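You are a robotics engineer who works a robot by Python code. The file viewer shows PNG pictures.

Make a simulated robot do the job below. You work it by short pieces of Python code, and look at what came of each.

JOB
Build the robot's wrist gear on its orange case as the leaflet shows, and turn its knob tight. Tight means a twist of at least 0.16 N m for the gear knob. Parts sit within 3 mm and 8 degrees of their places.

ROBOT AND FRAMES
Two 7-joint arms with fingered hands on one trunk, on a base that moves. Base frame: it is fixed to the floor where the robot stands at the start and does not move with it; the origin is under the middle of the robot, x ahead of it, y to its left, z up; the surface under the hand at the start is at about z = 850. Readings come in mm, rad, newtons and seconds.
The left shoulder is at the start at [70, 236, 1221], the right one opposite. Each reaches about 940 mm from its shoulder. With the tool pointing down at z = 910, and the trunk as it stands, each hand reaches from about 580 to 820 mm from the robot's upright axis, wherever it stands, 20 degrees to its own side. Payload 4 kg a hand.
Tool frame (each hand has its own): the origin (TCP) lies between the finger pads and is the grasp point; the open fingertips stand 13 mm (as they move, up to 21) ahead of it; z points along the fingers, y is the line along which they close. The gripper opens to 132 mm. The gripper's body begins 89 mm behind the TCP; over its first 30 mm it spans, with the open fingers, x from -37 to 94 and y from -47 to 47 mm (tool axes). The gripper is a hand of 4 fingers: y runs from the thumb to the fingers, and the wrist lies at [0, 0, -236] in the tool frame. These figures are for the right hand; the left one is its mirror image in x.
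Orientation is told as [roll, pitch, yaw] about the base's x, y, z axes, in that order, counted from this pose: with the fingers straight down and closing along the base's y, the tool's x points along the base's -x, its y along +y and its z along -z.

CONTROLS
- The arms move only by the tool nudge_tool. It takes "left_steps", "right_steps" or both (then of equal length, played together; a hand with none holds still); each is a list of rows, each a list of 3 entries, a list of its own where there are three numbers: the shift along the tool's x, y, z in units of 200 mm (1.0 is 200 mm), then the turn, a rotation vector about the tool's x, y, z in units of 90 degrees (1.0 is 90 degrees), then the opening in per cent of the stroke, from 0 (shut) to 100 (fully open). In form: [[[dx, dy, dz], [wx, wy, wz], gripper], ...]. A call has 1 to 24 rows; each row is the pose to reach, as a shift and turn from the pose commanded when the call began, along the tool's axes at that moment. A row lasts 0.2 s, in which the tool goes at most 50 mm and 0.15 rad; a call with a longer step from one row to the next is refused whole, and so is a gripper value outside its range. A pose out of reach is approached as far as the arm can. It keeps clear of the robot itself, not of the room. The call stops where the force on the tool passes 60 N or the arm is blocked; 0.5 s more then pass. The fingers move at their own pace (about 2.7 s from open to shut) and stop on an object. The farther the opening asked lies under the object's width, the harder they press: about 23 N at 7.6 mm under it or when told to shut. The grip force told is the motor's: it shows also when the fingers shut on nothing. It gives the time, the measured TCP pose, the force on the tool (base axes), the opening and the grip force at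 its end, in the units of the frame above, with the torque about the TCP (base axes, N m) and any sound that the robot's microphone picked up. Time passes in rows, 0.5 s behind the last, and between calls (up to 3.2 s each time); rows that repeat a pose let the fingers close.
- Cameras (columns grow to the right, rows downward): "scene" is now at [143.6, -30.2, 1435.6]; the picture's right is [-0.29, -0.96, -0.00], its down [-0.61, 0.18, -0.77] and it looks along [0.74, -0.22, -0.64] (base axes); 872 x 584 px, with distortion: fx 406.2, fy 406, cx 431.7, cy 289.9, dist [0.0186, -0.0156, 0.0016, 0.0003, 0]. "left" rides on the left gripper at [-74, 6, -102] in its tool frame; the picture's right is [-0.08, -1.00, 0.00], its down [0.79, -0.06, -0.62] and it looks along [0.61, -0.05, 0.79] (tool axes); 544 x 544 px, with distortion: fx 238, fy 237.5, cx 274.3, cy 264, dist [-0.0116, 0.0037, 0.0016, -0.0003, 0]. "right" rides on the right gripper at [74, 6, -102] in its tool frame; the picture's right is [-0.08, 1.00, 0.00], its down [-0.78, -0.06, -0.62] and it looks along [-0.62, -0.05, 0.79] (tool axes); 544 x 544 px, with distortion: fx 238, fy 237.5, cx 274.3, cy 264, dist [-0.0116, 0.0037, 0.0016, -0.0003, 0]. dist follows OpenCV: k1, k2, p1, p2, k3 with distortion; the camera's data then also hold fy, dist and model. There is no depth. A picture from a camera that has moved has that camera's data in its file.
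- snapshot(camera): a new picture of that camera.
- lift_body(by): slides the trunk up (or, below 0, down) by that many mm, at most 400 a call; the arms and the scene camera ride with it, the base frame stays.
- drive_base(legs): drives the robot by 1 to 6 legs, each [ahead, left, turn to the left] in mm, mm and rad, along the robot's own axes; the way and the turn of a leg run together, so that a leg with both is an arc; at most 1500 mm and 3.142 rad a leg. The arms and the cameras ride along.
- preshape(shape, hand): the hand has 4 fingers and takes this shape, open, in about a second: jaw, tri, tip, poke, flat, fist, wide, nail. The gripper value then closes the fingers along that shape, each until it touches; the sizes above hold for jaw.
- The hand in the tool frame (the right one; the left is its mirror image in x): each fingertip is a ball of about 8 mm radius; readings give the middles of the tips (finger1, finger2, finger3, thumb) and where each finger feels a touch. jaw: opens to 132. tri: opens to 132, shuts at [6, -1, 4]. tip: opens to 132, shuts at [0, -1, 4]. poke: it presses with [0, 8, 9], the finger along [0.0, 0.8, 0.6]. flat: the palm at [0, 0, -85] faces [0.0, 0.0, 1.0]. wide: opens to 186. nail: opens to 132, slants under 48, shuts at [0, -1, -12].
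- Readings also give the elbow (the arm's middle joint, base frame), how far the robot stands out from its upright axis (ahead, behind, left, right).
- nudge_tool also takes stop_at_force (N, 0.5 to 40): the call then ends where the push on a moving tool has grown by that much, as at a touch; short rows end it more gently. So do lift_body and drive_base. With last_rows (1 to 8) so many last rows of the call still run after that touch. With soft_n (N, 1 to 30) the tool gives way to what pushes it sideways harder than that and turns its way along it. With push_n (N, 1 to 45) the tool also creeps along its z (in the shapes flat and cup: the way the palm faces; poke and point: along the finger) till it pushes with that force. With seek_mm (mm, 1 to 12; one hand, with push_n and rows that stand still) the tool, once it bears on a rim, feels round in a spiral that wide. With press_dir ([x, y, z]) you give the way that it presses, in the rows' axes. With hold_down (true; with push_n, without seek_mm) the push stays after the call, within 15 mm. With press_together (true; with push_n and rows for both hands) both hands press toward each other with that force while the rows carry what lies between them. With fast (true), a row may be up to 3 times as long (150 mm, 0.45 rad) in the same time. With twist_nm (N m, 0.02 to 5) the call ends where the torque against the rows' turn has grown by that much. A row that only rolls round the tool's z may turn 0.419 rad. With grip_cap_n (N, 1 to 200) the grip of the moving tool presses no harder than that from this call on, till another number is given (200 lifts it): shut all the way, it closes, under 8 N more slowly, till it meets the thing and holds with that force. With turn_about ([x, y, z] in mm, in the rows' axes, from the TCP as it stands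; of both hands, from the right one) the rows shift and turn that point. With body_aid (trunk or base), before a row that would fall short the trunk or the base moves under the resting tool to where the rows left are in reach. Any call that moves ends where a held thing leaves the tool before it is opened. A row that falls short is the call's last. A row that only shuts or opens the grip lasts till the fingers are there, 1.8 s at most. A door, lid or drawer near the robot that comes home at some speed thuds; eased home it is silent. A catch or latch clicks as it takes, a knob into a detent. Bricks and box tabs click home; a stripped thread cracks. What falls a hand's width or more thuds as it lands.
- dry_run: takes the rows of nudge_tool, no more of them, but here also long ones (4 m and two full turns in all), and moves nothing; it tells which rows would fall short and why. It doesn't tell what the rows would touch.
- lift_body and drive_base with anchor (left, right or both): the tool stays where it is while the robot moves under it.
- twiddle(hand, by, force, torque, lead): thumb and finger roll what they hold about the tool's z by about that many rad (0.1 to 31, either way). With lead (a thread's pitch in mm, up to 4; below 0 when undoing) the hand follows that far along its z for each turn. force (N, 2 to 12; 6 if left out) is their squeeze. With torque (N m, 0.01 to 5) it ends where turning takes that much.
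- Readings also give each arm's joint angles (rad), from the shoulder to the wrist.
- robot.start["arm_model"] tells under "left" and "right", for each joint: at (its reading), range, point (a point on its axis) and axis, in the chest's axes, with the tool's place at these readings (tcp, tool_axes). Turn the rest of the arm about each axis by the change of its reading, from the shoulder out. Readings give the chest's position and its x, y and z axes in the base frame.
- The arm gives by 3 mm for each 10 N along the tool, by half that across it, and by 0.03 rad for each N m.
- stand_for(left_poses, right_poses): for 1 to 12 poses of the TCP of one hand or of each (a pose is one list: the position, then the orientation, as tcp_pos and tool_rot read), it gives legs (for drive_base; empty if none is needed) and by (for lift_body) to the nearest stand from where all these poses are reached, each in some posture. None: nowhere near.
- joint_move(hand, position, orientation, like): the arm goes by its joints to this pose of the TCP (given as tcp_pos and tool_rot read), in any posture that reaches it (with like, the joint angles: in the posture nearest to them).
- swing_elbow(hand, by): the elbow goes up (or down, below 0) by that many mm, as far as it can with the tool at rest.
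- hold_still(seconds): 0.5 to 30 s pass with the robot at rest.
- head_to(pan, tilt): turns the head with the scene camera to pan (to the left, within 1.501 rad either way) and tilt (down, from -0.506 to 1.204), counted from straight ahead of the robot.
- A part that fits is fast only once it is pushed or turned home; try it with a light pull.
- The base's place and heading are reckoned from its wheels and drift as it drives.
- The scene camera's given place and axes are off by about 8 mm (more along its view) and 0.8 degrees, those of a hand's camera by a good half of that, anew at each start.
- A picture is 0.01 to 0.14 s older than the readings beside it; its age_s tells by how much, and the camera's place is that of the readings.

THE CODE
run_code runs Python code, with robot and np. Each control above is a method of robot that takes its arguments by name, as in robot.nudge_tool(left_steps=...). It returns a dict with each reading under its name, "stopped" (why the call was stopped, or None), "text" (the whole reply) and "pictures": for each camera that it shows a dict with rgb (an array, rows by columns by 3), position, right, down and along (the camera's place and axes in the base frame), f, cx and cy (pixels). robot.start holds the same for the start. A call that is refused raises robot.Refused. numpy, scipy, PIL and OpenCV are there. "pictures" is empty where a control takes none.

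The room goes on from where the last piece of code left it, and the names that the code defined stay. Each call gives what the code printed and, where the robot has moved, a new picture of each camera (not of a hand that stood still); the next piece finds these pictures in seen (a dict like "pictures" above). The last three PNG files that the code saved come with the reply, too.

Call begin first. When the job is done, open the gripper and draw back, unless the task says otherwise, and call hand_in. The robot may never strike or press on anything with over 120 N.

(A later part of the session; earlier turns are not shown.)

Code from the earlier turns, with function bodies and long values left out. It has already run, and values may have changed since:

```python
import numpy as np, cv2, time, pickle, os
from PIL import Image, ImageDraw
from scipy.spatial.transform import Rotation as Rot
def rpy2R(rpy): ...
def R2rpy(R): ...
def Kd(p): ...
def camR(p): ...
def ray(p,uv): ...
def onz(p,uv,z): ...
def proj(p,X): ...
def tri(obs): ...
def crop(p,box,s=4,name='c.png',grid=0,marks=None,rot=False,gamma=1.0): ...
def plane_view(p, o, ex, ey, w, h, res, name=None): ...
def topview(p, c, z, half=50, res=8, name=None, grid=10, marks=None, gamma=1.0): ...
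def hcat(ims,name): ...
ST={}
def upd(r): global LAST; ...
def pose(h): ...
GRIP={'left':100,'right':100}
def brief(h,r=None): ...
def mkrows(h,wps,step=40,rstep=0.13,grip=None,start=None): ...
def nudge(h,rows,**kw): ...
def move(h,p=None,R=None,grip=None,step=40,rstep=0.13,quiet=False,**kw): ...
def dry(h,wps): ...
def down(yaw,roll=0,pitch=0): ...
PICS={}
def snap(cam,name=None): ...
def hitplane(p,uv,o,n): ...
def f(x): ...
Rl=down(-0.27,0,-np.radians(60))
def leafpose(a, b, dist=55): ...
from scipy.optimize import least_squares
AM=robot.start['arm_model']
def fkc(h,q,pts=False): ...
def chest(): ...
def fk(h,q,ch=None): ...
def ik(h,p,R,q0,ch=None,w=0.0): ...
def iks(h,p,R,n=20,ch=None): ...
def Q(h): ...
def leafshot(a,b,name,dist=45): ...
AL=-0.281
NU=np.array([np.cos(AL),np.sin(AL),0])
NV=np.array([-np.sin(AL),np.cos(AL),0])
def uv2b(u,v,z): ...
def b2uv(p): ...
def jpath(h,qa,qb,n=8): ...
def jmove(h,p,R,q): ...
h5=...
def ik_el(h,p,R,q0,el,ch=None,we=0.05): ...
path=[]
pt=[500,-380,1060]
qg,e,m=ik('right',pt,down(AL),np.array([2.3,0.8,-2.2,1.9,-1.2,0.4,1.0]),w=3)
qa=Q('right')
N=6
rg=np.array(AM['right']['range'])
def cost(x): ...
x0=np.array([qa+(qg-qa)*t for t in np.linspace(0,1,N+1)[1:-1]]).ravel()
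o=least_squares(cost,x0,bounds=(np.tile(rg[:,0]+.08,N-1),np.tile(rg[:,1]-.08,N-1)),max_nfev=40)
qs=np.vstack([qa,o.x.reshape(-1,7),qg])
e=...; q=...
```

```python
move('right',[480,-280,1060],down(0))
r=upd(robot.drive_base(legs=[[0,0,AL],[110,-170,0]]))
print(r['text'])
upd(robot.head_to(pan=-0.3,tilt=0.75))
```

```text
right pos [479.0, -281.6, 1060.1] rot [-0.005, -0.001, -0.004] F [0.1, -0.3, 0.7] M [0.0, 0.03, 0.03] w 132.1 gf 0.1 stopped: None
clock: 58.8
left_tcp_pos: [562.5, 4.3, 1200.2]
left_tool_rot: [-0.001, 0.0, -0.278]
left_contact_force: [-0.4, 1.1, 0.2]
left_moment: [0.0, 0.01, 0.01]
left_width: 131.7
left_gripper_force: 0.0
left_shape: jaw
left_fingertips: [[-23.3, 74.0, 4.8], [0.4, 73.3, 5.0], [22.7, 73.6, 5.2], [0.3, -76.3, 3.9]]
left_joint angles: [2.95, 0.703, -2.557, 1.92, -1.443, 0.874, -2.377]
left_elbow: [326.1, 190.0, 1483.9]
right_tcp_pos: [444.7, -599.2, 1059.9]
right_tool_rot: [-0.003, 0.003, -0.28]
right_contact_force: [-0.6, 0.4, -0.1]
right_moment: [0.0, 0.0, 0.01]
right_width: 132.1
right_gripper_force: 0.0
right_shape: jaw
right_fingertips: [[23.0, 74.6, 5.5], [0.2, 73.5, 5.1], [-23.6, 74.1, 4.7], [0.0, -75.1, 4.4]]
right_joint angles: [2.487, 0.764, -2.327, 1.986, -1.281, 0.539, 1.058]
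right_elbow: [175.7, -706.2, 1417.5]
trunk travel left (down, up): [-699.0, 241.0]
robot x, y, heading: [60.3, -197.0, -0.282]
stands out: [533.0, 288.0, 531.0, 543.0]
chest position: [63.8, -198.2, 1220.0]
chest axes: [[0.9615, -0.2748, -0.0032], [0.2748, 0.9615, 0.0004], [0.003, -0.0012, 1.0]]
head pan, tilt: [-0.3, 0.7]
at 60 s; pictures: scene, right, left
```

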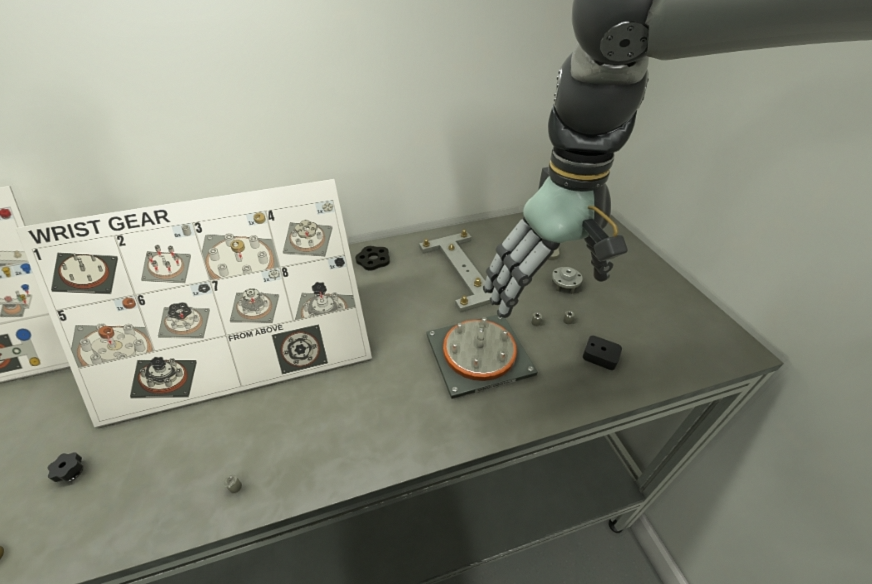

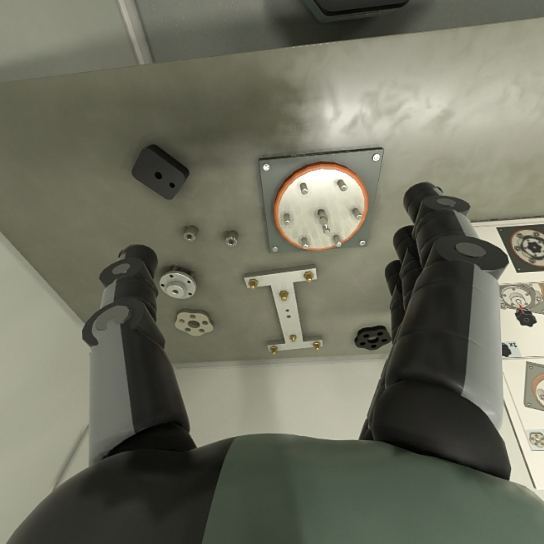

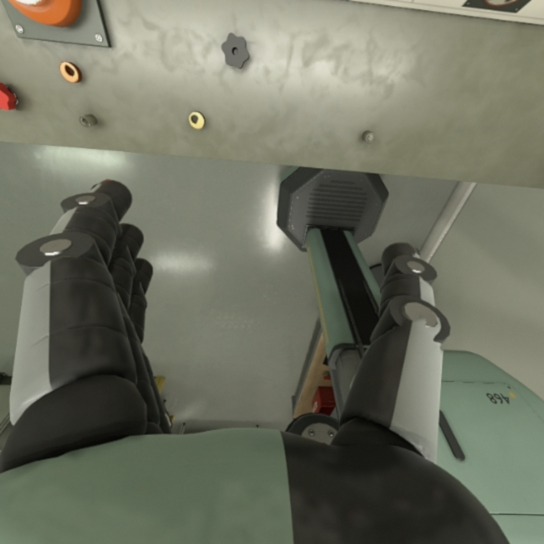

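```python
p=snap('right','c0')
sc=onz(p,[(267,167),(376,157),(362,243),(275,249)],858);print(sc,np.linalg.norm(sc-np.roll(sc,1,0),axis=1))
C0=sc.mean(0);print(C0,b2uv(C0))
move('right',[C0[0],C0[1],985],down(AL))
p=snap('right','c1');print(Q('right'),LAST['text'][-600:])
crop(p,(140,20,420,300),4,'a.png',grid=20)
```

```text
[[ 452.684 -612.167  858.   ]
 [ 487.481 -485.115  858.   ]
 [ 606.519 -518.358  858.   ]
 [ 571.026 -645.935  858.   ]] [123.065 131.73  123.592 132.422]
[ 529.428 -565.394  858.   ] [ 665.456 -396.399  858.   ]
right pos [530.0, -564.7, 984.2] rot [-0.003, 0.003, -0.281] F [0.3, 0.6, 0.2] M [0.01, 0.02, 0.0] w 132.1 gf 0.1 stopped: None
[ 2.178  0.572 -2.244  1.742 -1.178  0.438  1.089] taken
at 61 s; pictures: scene, right, a.png
```

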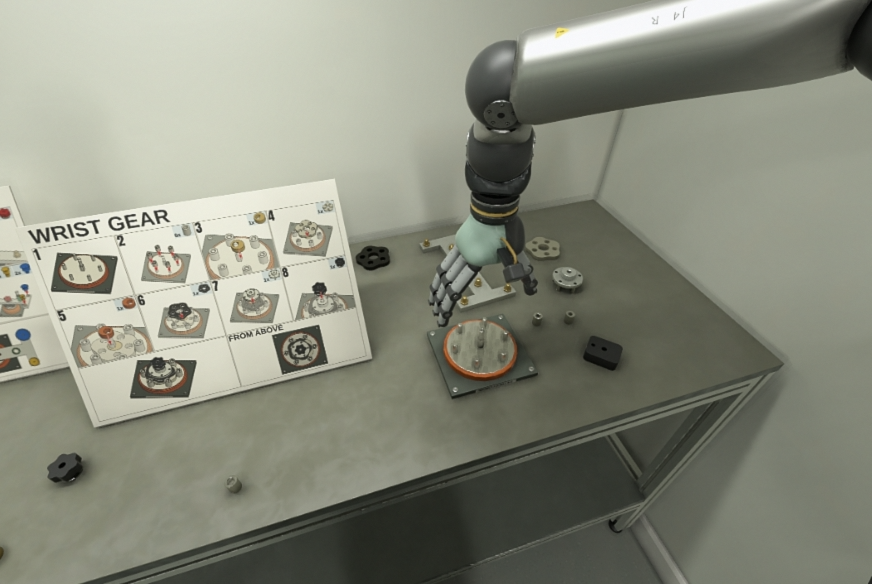

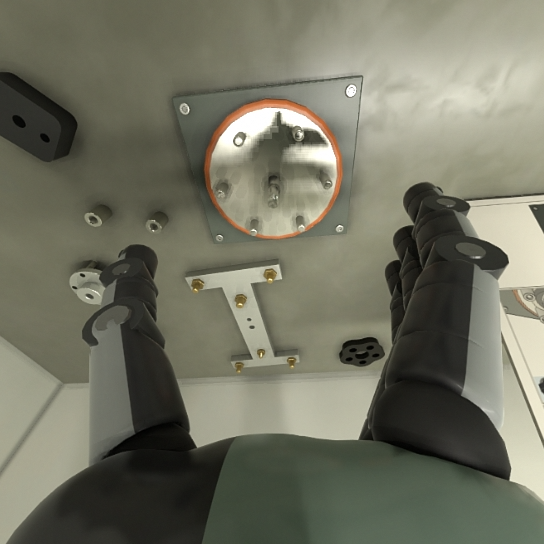

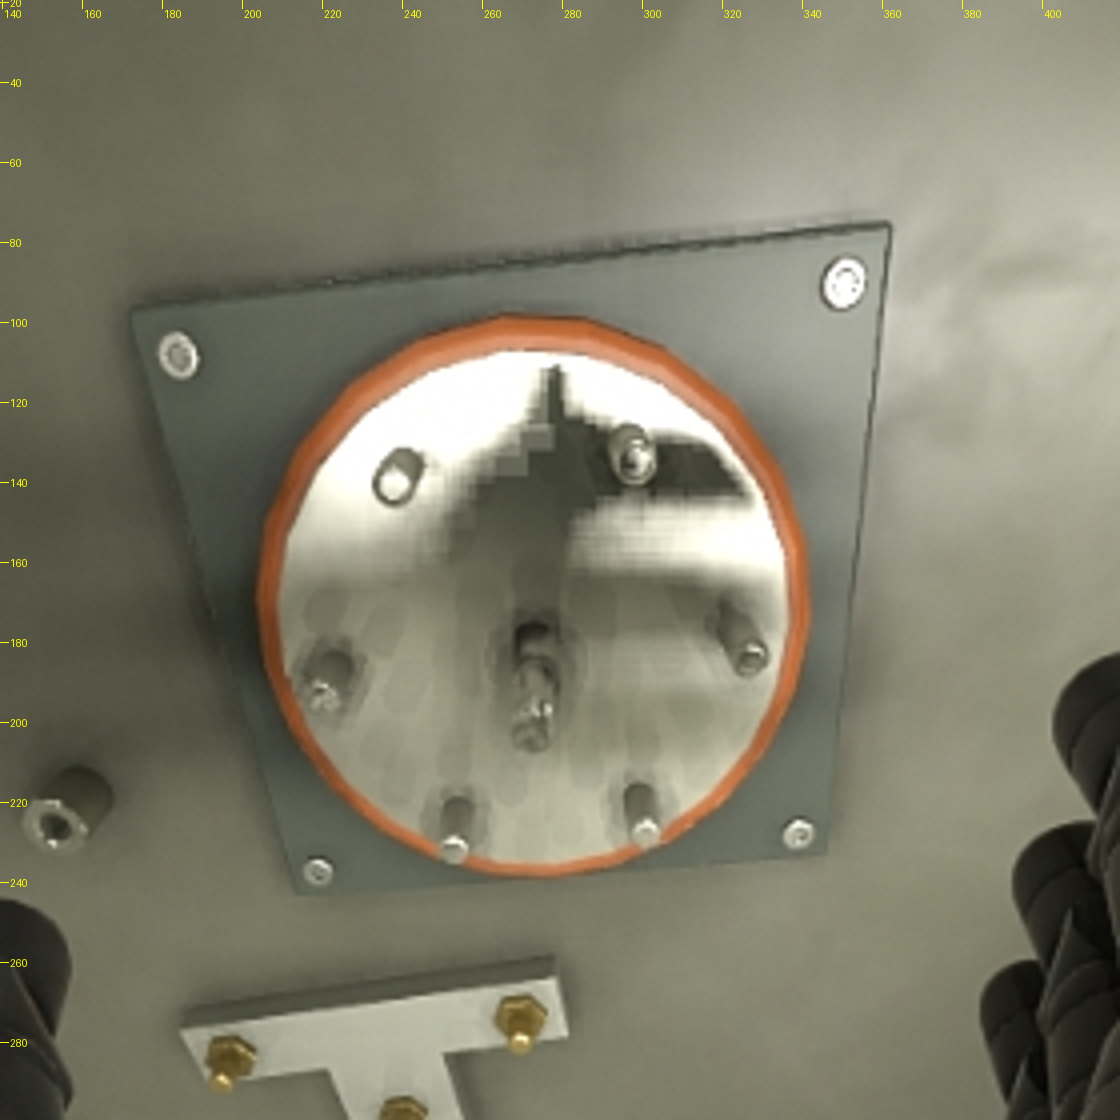

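```python
views=[(0,0,960,0,0,0),(0,0,965,0.7,0,0),(0,0,965,1.5,0,0),(0,0,965,2.3,0,0),(0,0,965,3.0,0,0),(-30,20,1000,1.5,0,0),(-40,-20,965,0,0,0),(0,0,965,-0.8,0,0),(0,0,965,-1.55,0,0),(30,0,990,0,0,0.3),(-50,0,965,0,0,-0.35),(0,30,985,0,0.3,0),(0,-30,985,0,-0.3,0)]
wp=[(C0*[1,1,0]+NU*a+NV*b+[0,0,z],down(AL+y,ro,pi)) for a,b,z,y,ro,pi in views]
print(dry('right',wp)['text'])
```

```text
every row is in reach
right fingertips at the last pose, as now bent (base frame): [[517.0, -522.0, 959.0], [540.0, -528.0, 959.0], [562.0, -534.0, 959.0], [500.0, -665.0, 1004.0]]
at 61 s; pictures: scene
```

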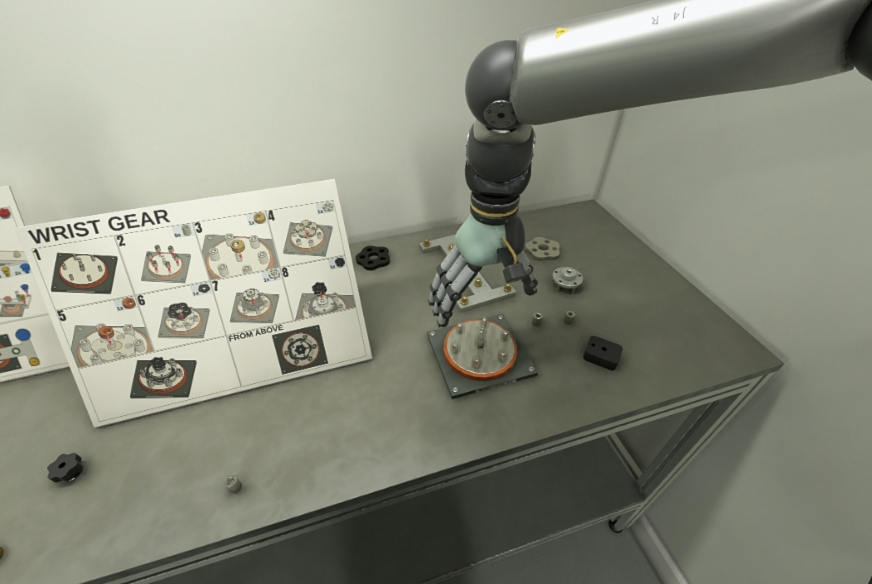

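```python
for i,(p_,R_) in enumerate(wp):
    r=move('right',p_,R_,quiet=True,rstep=0.14)
    if r['stopped']: print(r['stopped']);break
    upd(robot.hold_still(seconds=0.5))
    snap('right','k%d'%i); print(i,np.array(ST['right_tcp_pos'])-p_,Q('right'),ST['chest position'])
move('right',[C0[0],C0[1],985],down(AL))
ims=[Image.fromarray(PICS['k%d'%i]['rgb']).crop((90,0,470,330)) for i in range(13)]
W=Image.new('RGB',(380*5,330*3))
for i,im in enumerate(ims): W.paste(im,(380*(i%5),330*(i//5)))
W.save('a.png')
```

```text
0 [-0.728 -0.206  1.8  ] [ 2.133  0.588 -2.248  1.751 -1.145  0.391  1.093] [64.5, -197.1, 1218.3]
1 [ 0.272  0.994 -0.5  ] [ 2.136  0.578 -2.244  1.742 -1.157  0.396  0.389] [64.5, -196.6, 1219.8]
2 [ 0.472 -2.106  0.1  ] [ 2.129  0.588 -2.234  1.737 -1.168  0.398 -0.414] [64.5, -196.6, 1219.7]
3 [-0.328  0.894 -1.2  ] [ 2.136  0.583 -2.239  1.749 -1.159  0.393 -1.21 ] [63.9, -197.9, 1219.2]
4 [-0.128  0.794  0.4  ] [ 2.152  0.571 -2.26   1.744 -1.147  0.412 -1.902] [63.9, -196.8, 1219.1]
5 [-1.251 -1.241  0.1  ] [ 2.149  0.625 -2.087  1.843 -1.299  0.398 -0.347] [63.2, -196.5, 1218.7]
6 [-0.25   1.717 -0.7  ] [ 2.089  0.738 -2.105  1.888 -1.29   0.305  1.089] [63.1, -196.7, 1218.7]
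7 [ 1.472 -1.406  1.3  ] [ 2.044  0.627 -2.094  1.714 -1.281  0.333  1.845] [64.3, -197.4, 1220.1]
8 [ 0.172 -0.506 -1.5  ] [ 2.026  0.637 -2.068  1.716 -1.302  0.326  2.587] [64.0, -196.9, 1219.4]
9 [-0.551  0.713  1.2  ] [ 2.082  0.227 -2.489  1.189 -1.299  0.967  0.721] [64.6, -196.6, 1219.1]
10 [-1.389 -0.972 -1.2  ] [ 2.182  0.834 -2.169  2.258 -1.141 -0.117  1.346] [63.5, -196.7, 1218.0]
11 [ 1.853  0.57  -0.2  ] [ 2.07   0.757 -2.096  1.737 -1.075  0.492  1.031] [63.7, -197.1, 1218.1]
12 [0.392 0.817 0.9  ] [ 2.169  0.396 -2.292  1.696 -1.349  0.361  1.105] [63.2, -197.3, 1220.8]
right pos [529.0, -565.2, 984.5] rot [0.002, -0.004, -0.28] F [-0.4, 0.3, -0.3] M [0.01, 0.04, -0.01] w 132.1 gf 0.1 stopped: None
at 92 s; pictures: scene, a.png
```

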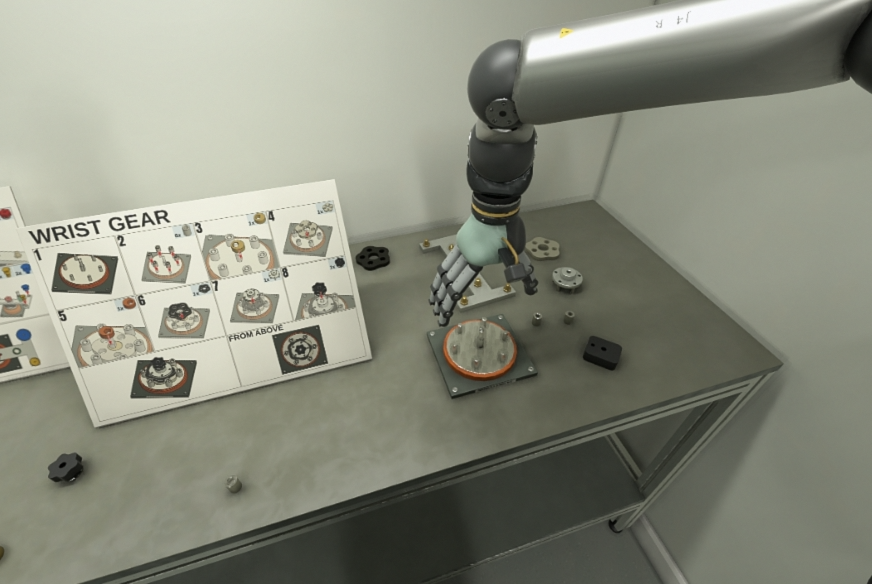

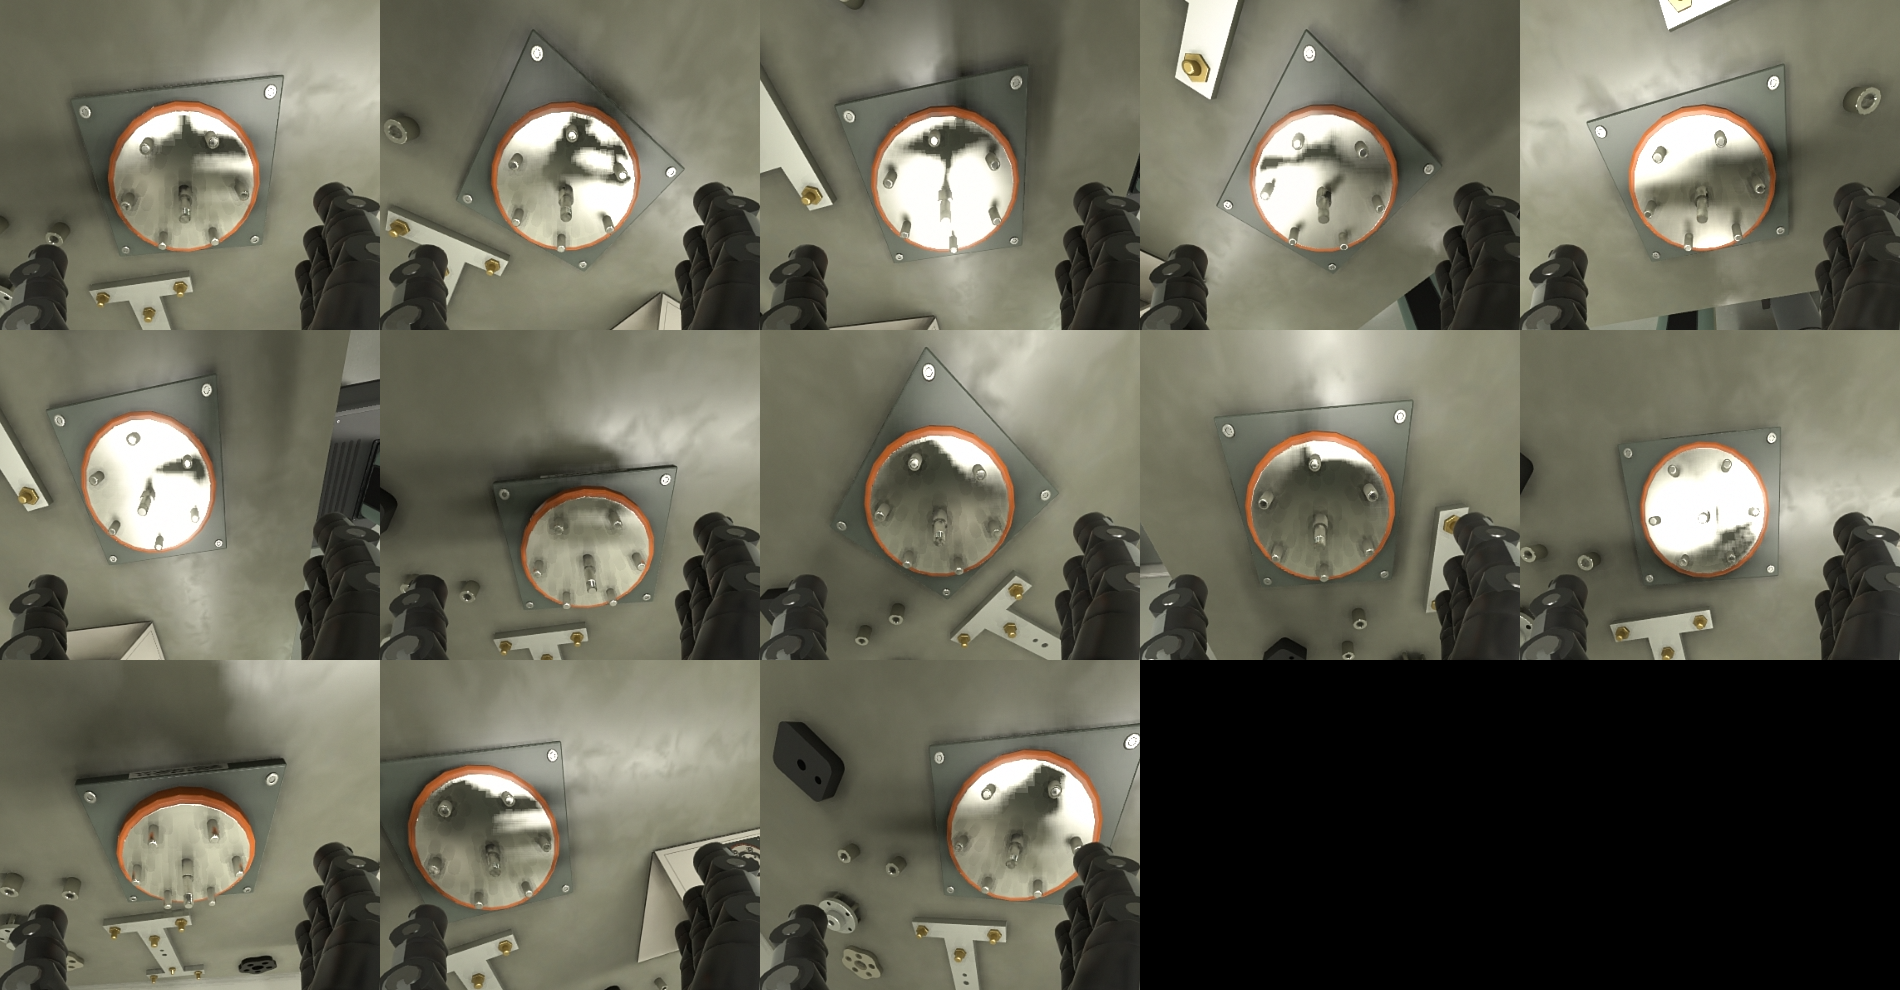

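```python
h6=r'''
def find_screw(p,X,search=7,r=3.8,res=6,dbg=None):
    half=search+r+4
    a=np.array(topview(p,X,X[2],half,res,grid=0)).astype(np.float32)
    if (a.sum(2)==0).mean()>0.02: return None,0
    g=a.mean(2); bg=np.median(g); g=np.clip(g-bg,-10,35)
    n=int((r+2.5)*res);yy,xx=np.mgrid[-n:n+1,-n:n+1];d=np.hypot(xx,yy)/res
    T=np.clip((r-d)/0.8+.5,0,1).astype(np.float32)
    W=((d>r-1.8)&(d<r+2.5)).astype(np.float32)
    Tm=(T-(T*W).sum()/W.sum())*W
    m=cv2.matchTemplate(g.astype(np.float32),Tm.astype(np.float32),cv2.TM_CCORR)/(Tm*T).sum()/35
    j,i=np.unravel_index(m.argmax(),m.shape)
    if not(0<i<m.shape[1]-1 and 0<j<m.shape[0]-1): return None,0
    di=.5*(m[j,i-1]-m[j,i+1])/(m[j,i-1]-2*m[j,i]+m[j,i+1]);dj=.5*(m[j-1,i]-m[j+1,i])/(m[j-1,i]-2*m[j,i]+m[j+1,i])
    Y=np.array([X[0]+half-(j+dj+n+.5)/res,X[1]+half-(i+di+n+.5)/res,X[2]])
    if dbg is not None: dbg.append(topview(p,X,X[2],half,res*0.7,grid=0,marks=[(Y[0],Y[1],r)]))
    return proj(p,Y),float(m[j,i])
def sheet(ims,nc,name):
    w=max(i.width for i in ims);h=max(i.height for i in ims);W=Image.new('RGB',(w*nc,h*(-(-len(ims)//nc))))
    for i,im in enumerate(ims): W.paste(im,(w*(i%nc),h*(i//nc)))
    W.save(name)
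def tcp_of(p,h='right'):
    return np.array(p['st'][h+'_tcp_pos'],float),rpy2R(p['st'][h+'_tool_rot'])
'''
open('h6.py','w').write(h6);exec(h6)
names=['c0','c1']+['k%d'%i for i in range(13)]
for n in names[:5]:
    p=PICS[n];t,R=tcp_of(p);print(R.T@(p['position']-t),Rot.from_matrix(R.T@camR(p)).as_rotvec())
obs=[];dbg=[]
for n in names:
    for k in range(4):
        X=sc[k].copy();X[2]=860
        uv,s=find_screw(PICS[n],X,search=11,dbg=dbg)
        if uv is not None and s>0.3: obs.append((n,k,uv,s))
print(len(obs));sheet(dbg,12,'a.png')
```

```text
[  73.574    6.039 -102.458] [-0.504 -0.547  1.583]
[  74.732    4.75  -103.191] [-0.503 -0.547  1.582]
[  73.658    5.412 -100.591] [-0.505 -0.548  1.581]
[  74.227    4.685 -100.866] [-0.505 -0.548  1.582]
[  73.754    5.914 -100.873] [-0.506 -0.545  1.58 ]
58
at 92 s; pictures: a.png
```

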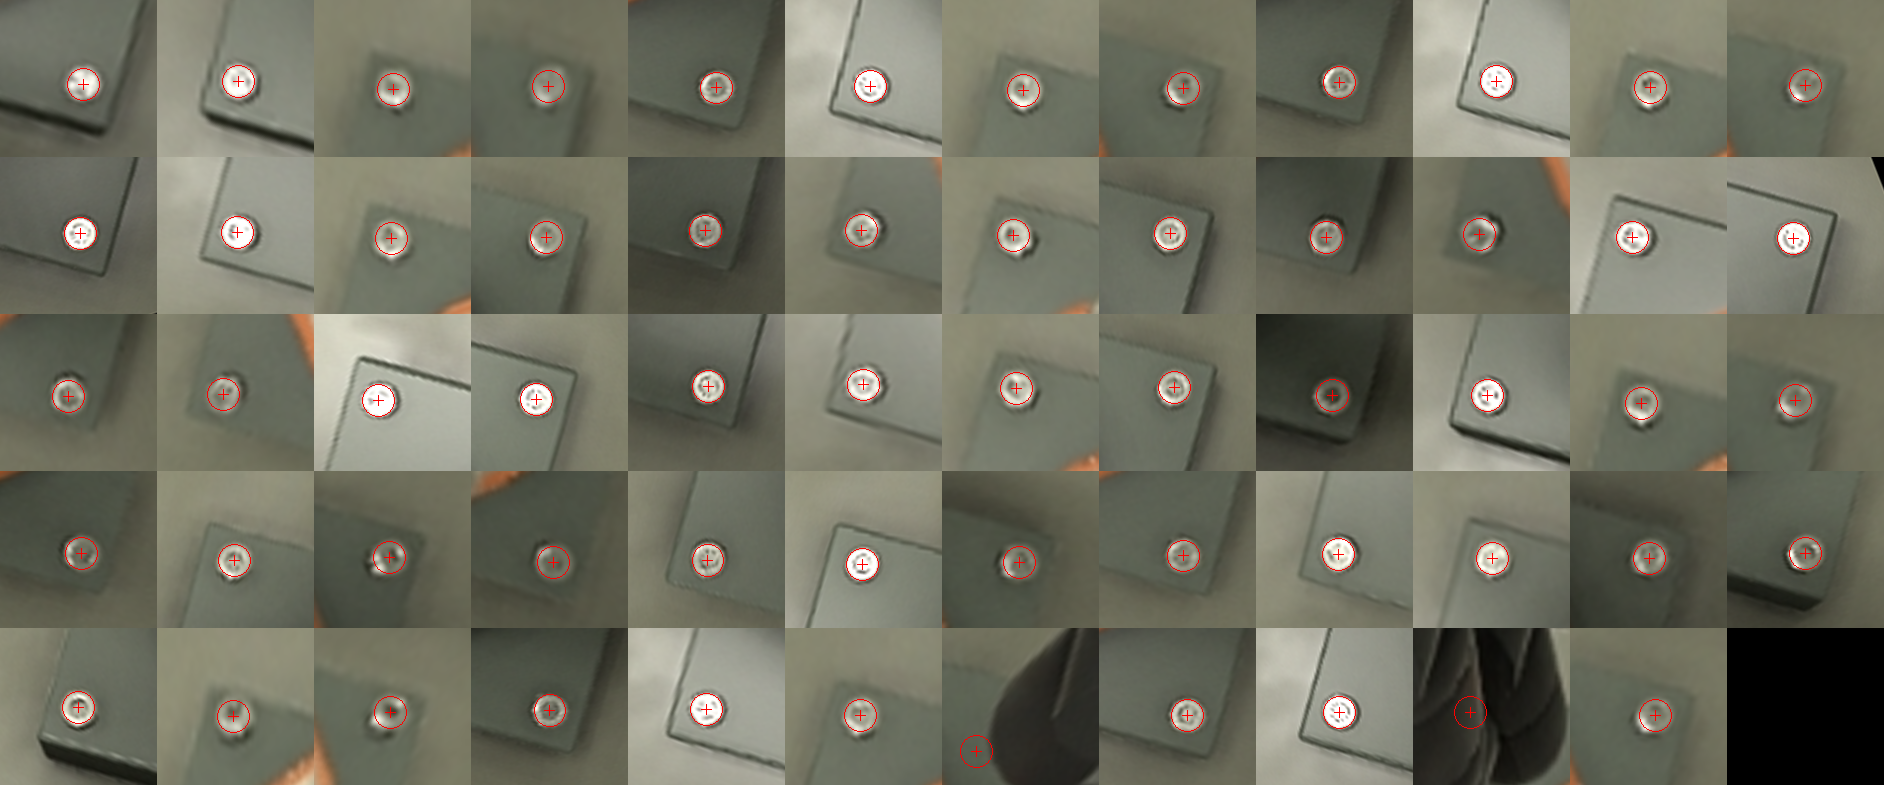

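```python
obs=[o for o in obs if not((o[0]=='k11' and o[1]==3) or (o[0]=='k12' and o[1]==2))]
obs=[o for o in obs if np.linalg.norm(onz(PICS[o[0]],o[2],860)[:2]-sc[o[1]][:2])<9]
print(len(obs))
Rm0=Rot.from_rotvec([-0.5045,-0.547,1.582]).as_matrix()
def withpose(p,c,R):
    q=dict(p);q['position']=c;q['right'],q['down'],q['along']=R.T;return q
def corr(p,x,mode):
    if mode=='cam':
        R=camR(p);return withpose(p,p['position']+R@x[:3],R@Rot.from_rotvec(x[3:6]).as_matrix())
    t,R=tcp_of(p);return withpose(p,t+R@(np.array([74,6,-102])+x[:3]),R@Rm0@Rot.from_rotvec(x[3:6]).as_matrix())
def screws(y):
    c,s=np.cos(y[3]),np.sin(y[3]);X=np.array([c,s,0]);Y=np.array([-s,c,0])
    return np.array([y[:3]+X*a*y[4]+Y*b*y[5] for a,b in((1,-1),(-1,-1),(-1,1),(1,1))])
for mode in('cam','tcp'):
    def f(x):
        S=screws(x[6:]);return np.concatenate([proj(corr(PICS[n],x,mode),S[k])-uv for n,k,uv,s in obs])
    o=least_squares(f,np.r_[np.zeros(6),C0[0],C0[1],860,AL-np.pi/2,66,62],loss='soft_l1',f_scale=0.5,x_scale=[1,1,1,.005,.005,.005,1,1,1,.01,1,1])
    r=f(o.x).reshape(-1,2);print(mode,o.x,r.std(0))
    print(np.sqrt(np.diag(np.linalg.inv(o.jac.T@o.jac)))*r.std())
    for n in names: print('  ',n,np.mean([r[i] for i,ob in enumerate(obs) if ob[0]==n],0),end='')
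    print()
    if mode=='cam': xcam=o.x
    else: xtcp=o.x
```

```text
57
cam [   0.653    0.123   -2.38    -0.002    0.001    0.009  528.178 -564.175  861.233   -1.848   66.35    61.413] [0.775 0.649]
[0.867 0.928 0.927 0.004 0.003 0.005 0.134 0.133 0.85  0.005 0.349 0.338]
   c0 [-0.174 -0.411]   c1 [1.261 0.741]   k0 [ 0.263 -0.085]   k1 [-0.119 -0.391]   k2 [ 0.465 -0.125]   k3 [ 0.025 -0.582]   k4 [ 0.114 -0.172]   k5 [1.136 0.651]   k6 [-1.613  0.365]   k7 [-0.907 -0.197]   k8 [-0.366 -1.349]   k9 [ 0.16  -0.072]   k10 [-0.835  0.636]   k11 [-0.19  1.11]   k12 [0.506 0.222]
tcp [   0.833    1.266   -1.767   -0.001    0.001    0.003  528.139 -563.7    861.076   -1.843   66.369   61.342] [0.579 0.54 ]
[0.662 0.646 0.652 0.003 0.003 0.003 0.102 0.102 0.556 0.003 0.237 0.226]
   c0 [-0.111  0.033]   c1 [-0.026 -0.44 ]   k0 [-0.238 -0.374]   k1 [-1.461 -0.847]   k2 [0.835 0.032]   k3 [0.032 0.369]   k4 [ 0.324 -0.252]   k5 [-0.169  0.558]   k6 [-0.287  1.004]   k7 [ 0.949 -0.071]   k8 [-0.23  -0.098]   k9 [-0.119 -0.238]   k10 [ 0.174 -0.216]   k11 [0.237 0.858]   k12 [0.299 0.428]
at 92 s; pictures: none, as the robot has not moved
```

```python
def avgpose(p,h='right'):
    t,R=tcp_of(p,h);c1=t+R@np.array([74,6,-102]);R1=R@Rm0
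    c2=p['position'];R2=camR(p)
    w=0.4
    return c1*(1-w)+c2*w, R1@Rot.from_rotvec(w*Rot.from_matrix(R1.T@R2).as_rotvec()).as_matrix()
def corr2(p,x):
    c,R=avgpose(p);return withpose(p,c+R@Rm0.T@x[:3],R@Rot.from_rotvec(x[3:6]).as_matrix())
NP=len(names)
def pert(p,d): return withpose(p,p['position']+d[:3],Rot.from_rotvec(d[3:6]).as_matrix()@camR(p))
def f(x):
    S=screws(x[6:12]);D=x[12:].reshape(-1,6)
    cams={n:pert(corr2(PICS[n],x),D[i]) for i,n in enumerate(names)}
    return np.concatenate([(proj(cams[n],S[k])-uv)/0.2 for n,k,uv,s in obs]+[(D[:,:3]/0.4).ravel(),(D[:,3:]/0.001).ravel()])
x0=np.r_[xtcp,np.zeros(6*NP)]
o=least_squares(f,x0,loss='soft_l1',f_scale=1.5,x_scale=np.r_[[1,1,1,.005,.005,.005,1,1,1,.01,1,1],np.tile([1,1,1,.005,.005,.005],NP)])
xa=o.x;print(xa[:12],np.sqrt(np.diag(np.linalg.inv(o.jac.T@o.jac)))[:12]);print(o.fun[:2*len(obs)].std()*0.2,xa[12:].reshape(-1,6).std(0))
print(xa[3:6]*1000,xa[9]*1000)
CAM={n:pert(corr2(PICS[n],xa),xa[12:].reshape(-1,6)[i]) for i,n in enumerate(names)}
CC=xa[6:9].copy();CY=xa[9]
ims=[crop(CAM[n],(lambda u:(u[0]-85,u[1]-75,u[0]+85,u[1]+75))(proj(CAM[n],CC+[0,0,15])),5.5,None,grid=10) for n in('k10','k8')]
hcat(ims,'a.png')
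ims=[crop(CAM[n],(lambda u:(u[0]-85,u[1]-75,u[0]+85,u[1]+75))(proj(CAM[n],CC+[0,0,15])),5.5,None,grid=10) for n in('k2','k4')]
hcat(ims,'b.png')
```

```text
[   0.484    1.165   -1.738   -0.       0.       0.006  528.114 -563.872  861.767   -1.846   66.131   61.122] [0.405 0.404 0.929 0.001 0.002 0.003 0.155 0.162 0.866 0.004 0.249 0.231]
0.08796145568693199 [0.202 0.334 0.243 0.    0.    0.   ]
[-0.464  0.47   6.058] -1845.777121056501
at 92 s; pictures: a.png, b.png
```

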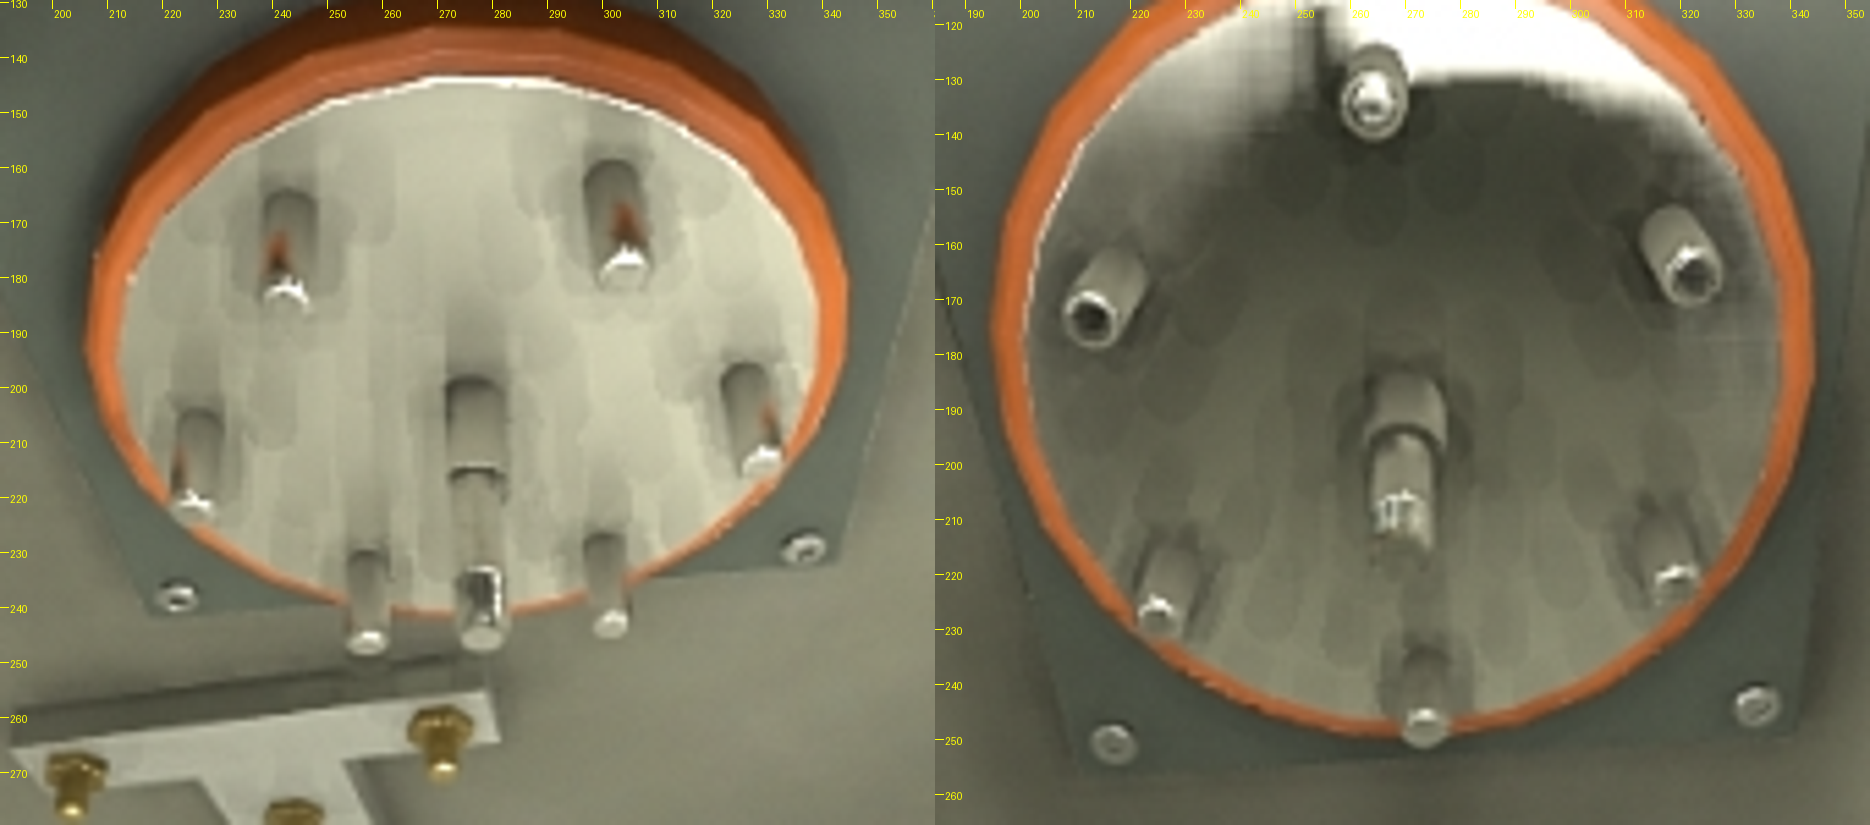

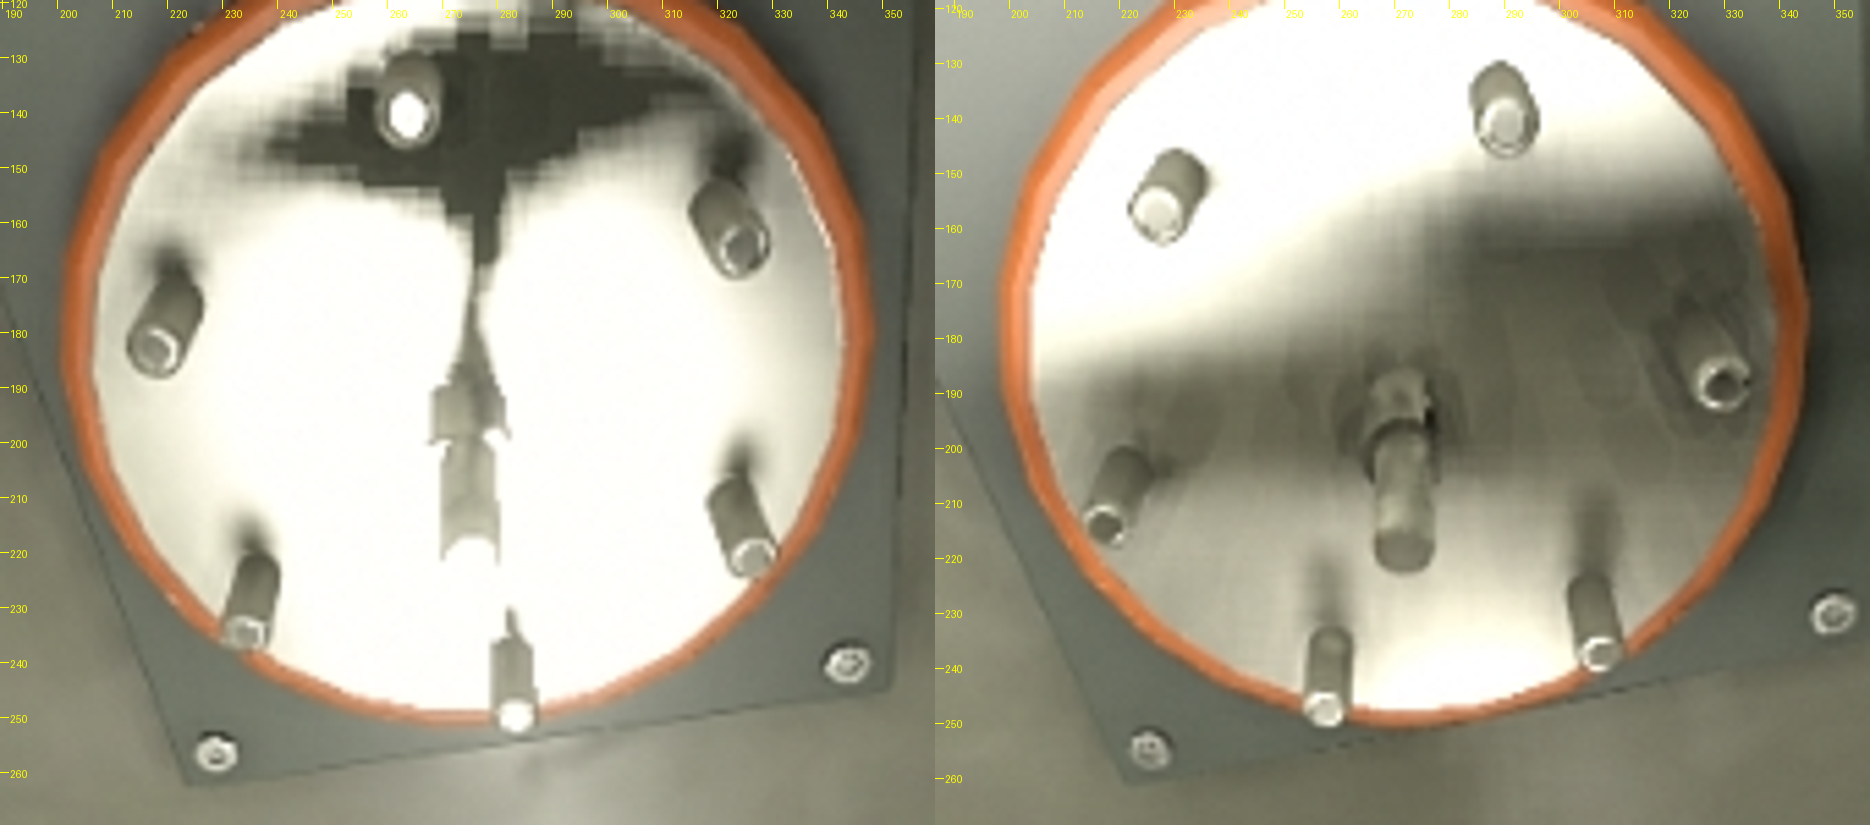

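```python
def c2px(n,pt):
    u=proj(CAM[n],CC+[0,0,15]);x0=int(round(u[0]-85));y0=int(round(u[1]-75))
    return np.array([x0+pt[0]/5.5-.5,y0+pt[1]/5.5-.5])
tops={'k2':[(407,116),(740,247),(751,558),(516,717),(245,634),(156,351)],
'k4':[(571,121),(789,384),(664,652),(390,709),(169,525),(223,211)],
'k8':[(439,103),(758,273),(739,583),(489,728),(222,617),(156,316)],
'k10':[(286,297),(626,267),(763,463),(611,625),(367,643),(195,506)]}
def case2b(X,C=None,Y=None):
    C=CC if C is None else C;Y=CY if Y is None else Y
    return C+np.array(X,float)@Rot.from_euler('z',Y).as_matrix().T
def b2case(X): return (np.array(X,float)-CC)@Rot.from_euler('z',CY).as_matrix()
groups={k:[] for k in range(6)}
for n,l in tops.items():
    for pt in l:
        uv=c2px(n,pt);X=b2case(onz(CAM[n],uv,890));k=int(round(np.degrees(np.arctan2(X[1],X[0]))/60))%6
        groups[k].append((CAM[n],uv))
for k in range(6):
    X,res=tri(groups[k]);Xc=b2case(X);print(k,X,Xc,np.hypot(*Xc[:2]),np.degrees(np.arctan2(Xc[1],Xc[0])),np.abs(res).max())
X,res=tri([(CAM['k10'],c2px('k10',(481,638))),(CAM['k4'],c2px('k4',(468,556)))]);print(X,b2case(X),res)
# plate edge: inner edge of orange ring
def orange_mask(a):
    a=a.astype(float);return (a[...,0]-a[...,1])/(a.sum(2)+30)
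from scipy.ndimage import map_coordinates
def ringpts(p,z=872):
    m=orange_mask(p['rgb']);out=[]
    for a in np.radians(np.arange(0,360,6)):
        rr=np.arange(50,64,0.1);X=case2b(np.c_[rr*np.cos(a),rr*np.sin(a),np.full(len(rr),z-CC[2])]);uv=proj(p,X)
        v=map_coordinates(m,[uv[:,1],uv[:,0]],order=1)
        if v.max()<0.12: continue
        i=np.argmax(v>0.5*v.max())
        if i>2: out.append(uv[i])
    return np.array(out)
RP={n:ringpts(CAM[n]) for n in names}
def f(x): return np.concatenate([np.hypot(*(b2case(onz(CAM[n],RP[n],x[2]))[:,:2]-x[:2]).T)-x[3] for n in names])
o=least_squares(f,[0,0,872,56],loss='soft_l1',f_scale=0.3);print(o.x,o.fun.std())
```

```text
0 [ 515.837 -607.428  892.56 ] [45.254  0.011 30.793] 45.25355438507114 0.013440736600114061 0.6
1 [ 559.755 -596.166  892.733] [22.49  39.221 30.966] 45.21154549514765 60.16943382696226 0.4
2 [ 572.079 -552.97   892.922] [-22.43   39.353  31.155] 45.29684403931575 119.68187180210997 0.3
3 [ 540.42  -520.385  892.946] [-45.195   0.036  31.179] 45.19463563593257 179.95476760744344 0.5
4 [ 496.573 -531.379  892.558] [-22.708 -39.178  30.791] 45.28316786656988 -120.09637023706087 0.4
5 [ 484.271 -574.942  892.248] [ 22.56  -39.19   30.481] 45.219321658206255 -60.07327251288924 0.3
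[ 527.854 -563.993  922.608] [ 0.188 -0.217 60.841] [array([0.1, 0. ]), array([ 0.1, -0. ])]
[  0.08    0.14  872.831  57.301] 0.3594436406399427
at 92 s; pictures: none, as the robot has not moved
```

```python
XM=xa[:6].copy()
pickle.dump(dict(XM=XM,CC=CC,CY=CY),open('cal.pk','wb'))
def setgrip(h,g,n=1,**kw):
    return nudge(h,[[[0,0,0],[0,0,0],float(g)]]*n,**kw)
move('right',[500,-520,1000],down(AL+1.3),quiet=True)
ims=[];ims2=[]
for shp in('tip','tri','nail'):
    upd(robot.preshape(shape=shp,hand='right'));GRIP['right']=100
    print(shp,ST['right_width'],ST['right_fingertips'])
    for g in(60,35,20,12):
        setgrip('right',g,2);print('  ',g,ST['right_width'],ST['right_fingertips'])
    p=snap('right');ims.append(Image.fromarray(p['rgb']))
    s=snap('scene');u=proj(s,ST['right_tcp_pos']);ims2.append(crop(s,(u[0]-50,u[1]-110,u[0]+70,u[1]+25),5,None))
hcat(ims,'a.png');hcat(ims2,'b.png')
```

```text
tip 132.2 [[23.0, 101.5, -11.6], [0.2, 73.5, 5.1], [-23.3, 101.6, -10.9], [-0.1, -75.6, 4.1]]
   60 78.4 [[22.6, 100.8, -11.8], [-0.2, 47.1, 5.0], [-23.0, 101.9, -11.2], [1.3, -49.2, 4.6]]
   35 45.0 [[22.6, 100.8, -11.8], [0.3, 30.5, 5.5], [-23.0, 101.9, -11.2], [-0.2, -31.8, 4.4]]
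   20 26.3 [[23.1, 103.5, -12.5], [-0.5, 20.5, 4.7], [-23.0, 102.6, -11.7], [0.2, -22.5, 2.3]]
   12 15.5 [[23.5, 99.8, -10.1], [-0.3, 14.7, 4.9], [-23.5, 100.7, -10.3], [0.1, -17.4, 3.0]]
tri 132.0 [[22.4, 75.1, 5.4], [0.1, 71.9, 6.4], [-23.5, 100.7, -10.3], [0.2, -70.3, 6.2]]
   60 78.4 [[22.6, 47.2, 4.7], [0.1, 46.9, 5.2], [-22.7, 102.9, -11.5], [0.6, -48.6, 3.3]]
   35 45.3 [[23.4, 30.8, 4.7], [0.5, 31.2, 5.5], [-22.6, 98.8, -8.7], [0.3, -32.8, 2.6]]
   20 26.2 [[22.4, 22.0, 6.1], [0.1, 21.4, 5.5], [-22.9, 100.1, -10.2], [-0.1, -21.7, 3.4]]
   12 14.7 [[23.0, 14.4, 4.3], [-0.2, 15.6, 4.2], [-22.6, 97.1, -6.9], [0.1, -15.6, 2.7]]
nail 131.9 [[23.1, 97.0, -6.3], [-0.2, 73.5, 5.6], [-23.0, 98.1, -8.2], [0.0, -71.0, 5.3]]
   60 78.8 [[23.4, 99.7, -9.3], [0.0, 47.5, 5.1], [-23.0, 102.2, -11.0], [-0.1, -48.3, 2.5]]
   35 48.0 [[22.5, 99.7, -10.0], [0.1, 30.3, -11.0], [-23.2, 101.9, -12.1], [0.0, -32.6, -11.7]]
   20 26.8 [[22.9, 101.8, -12.3], [0.2, 20.9, -10.7], [-23.2, 101.9, -12.1], [0.0, -22.9, -12.8]]
   12 14.7 [[24.0, 100.0, -9.2], [-0.3, 15.6, -11.2], [-22.8, 102.7, -13.2], [0.6, -17.3, -11.9]]
at 117 s; pictures: scene, right, a.png, b.png
```

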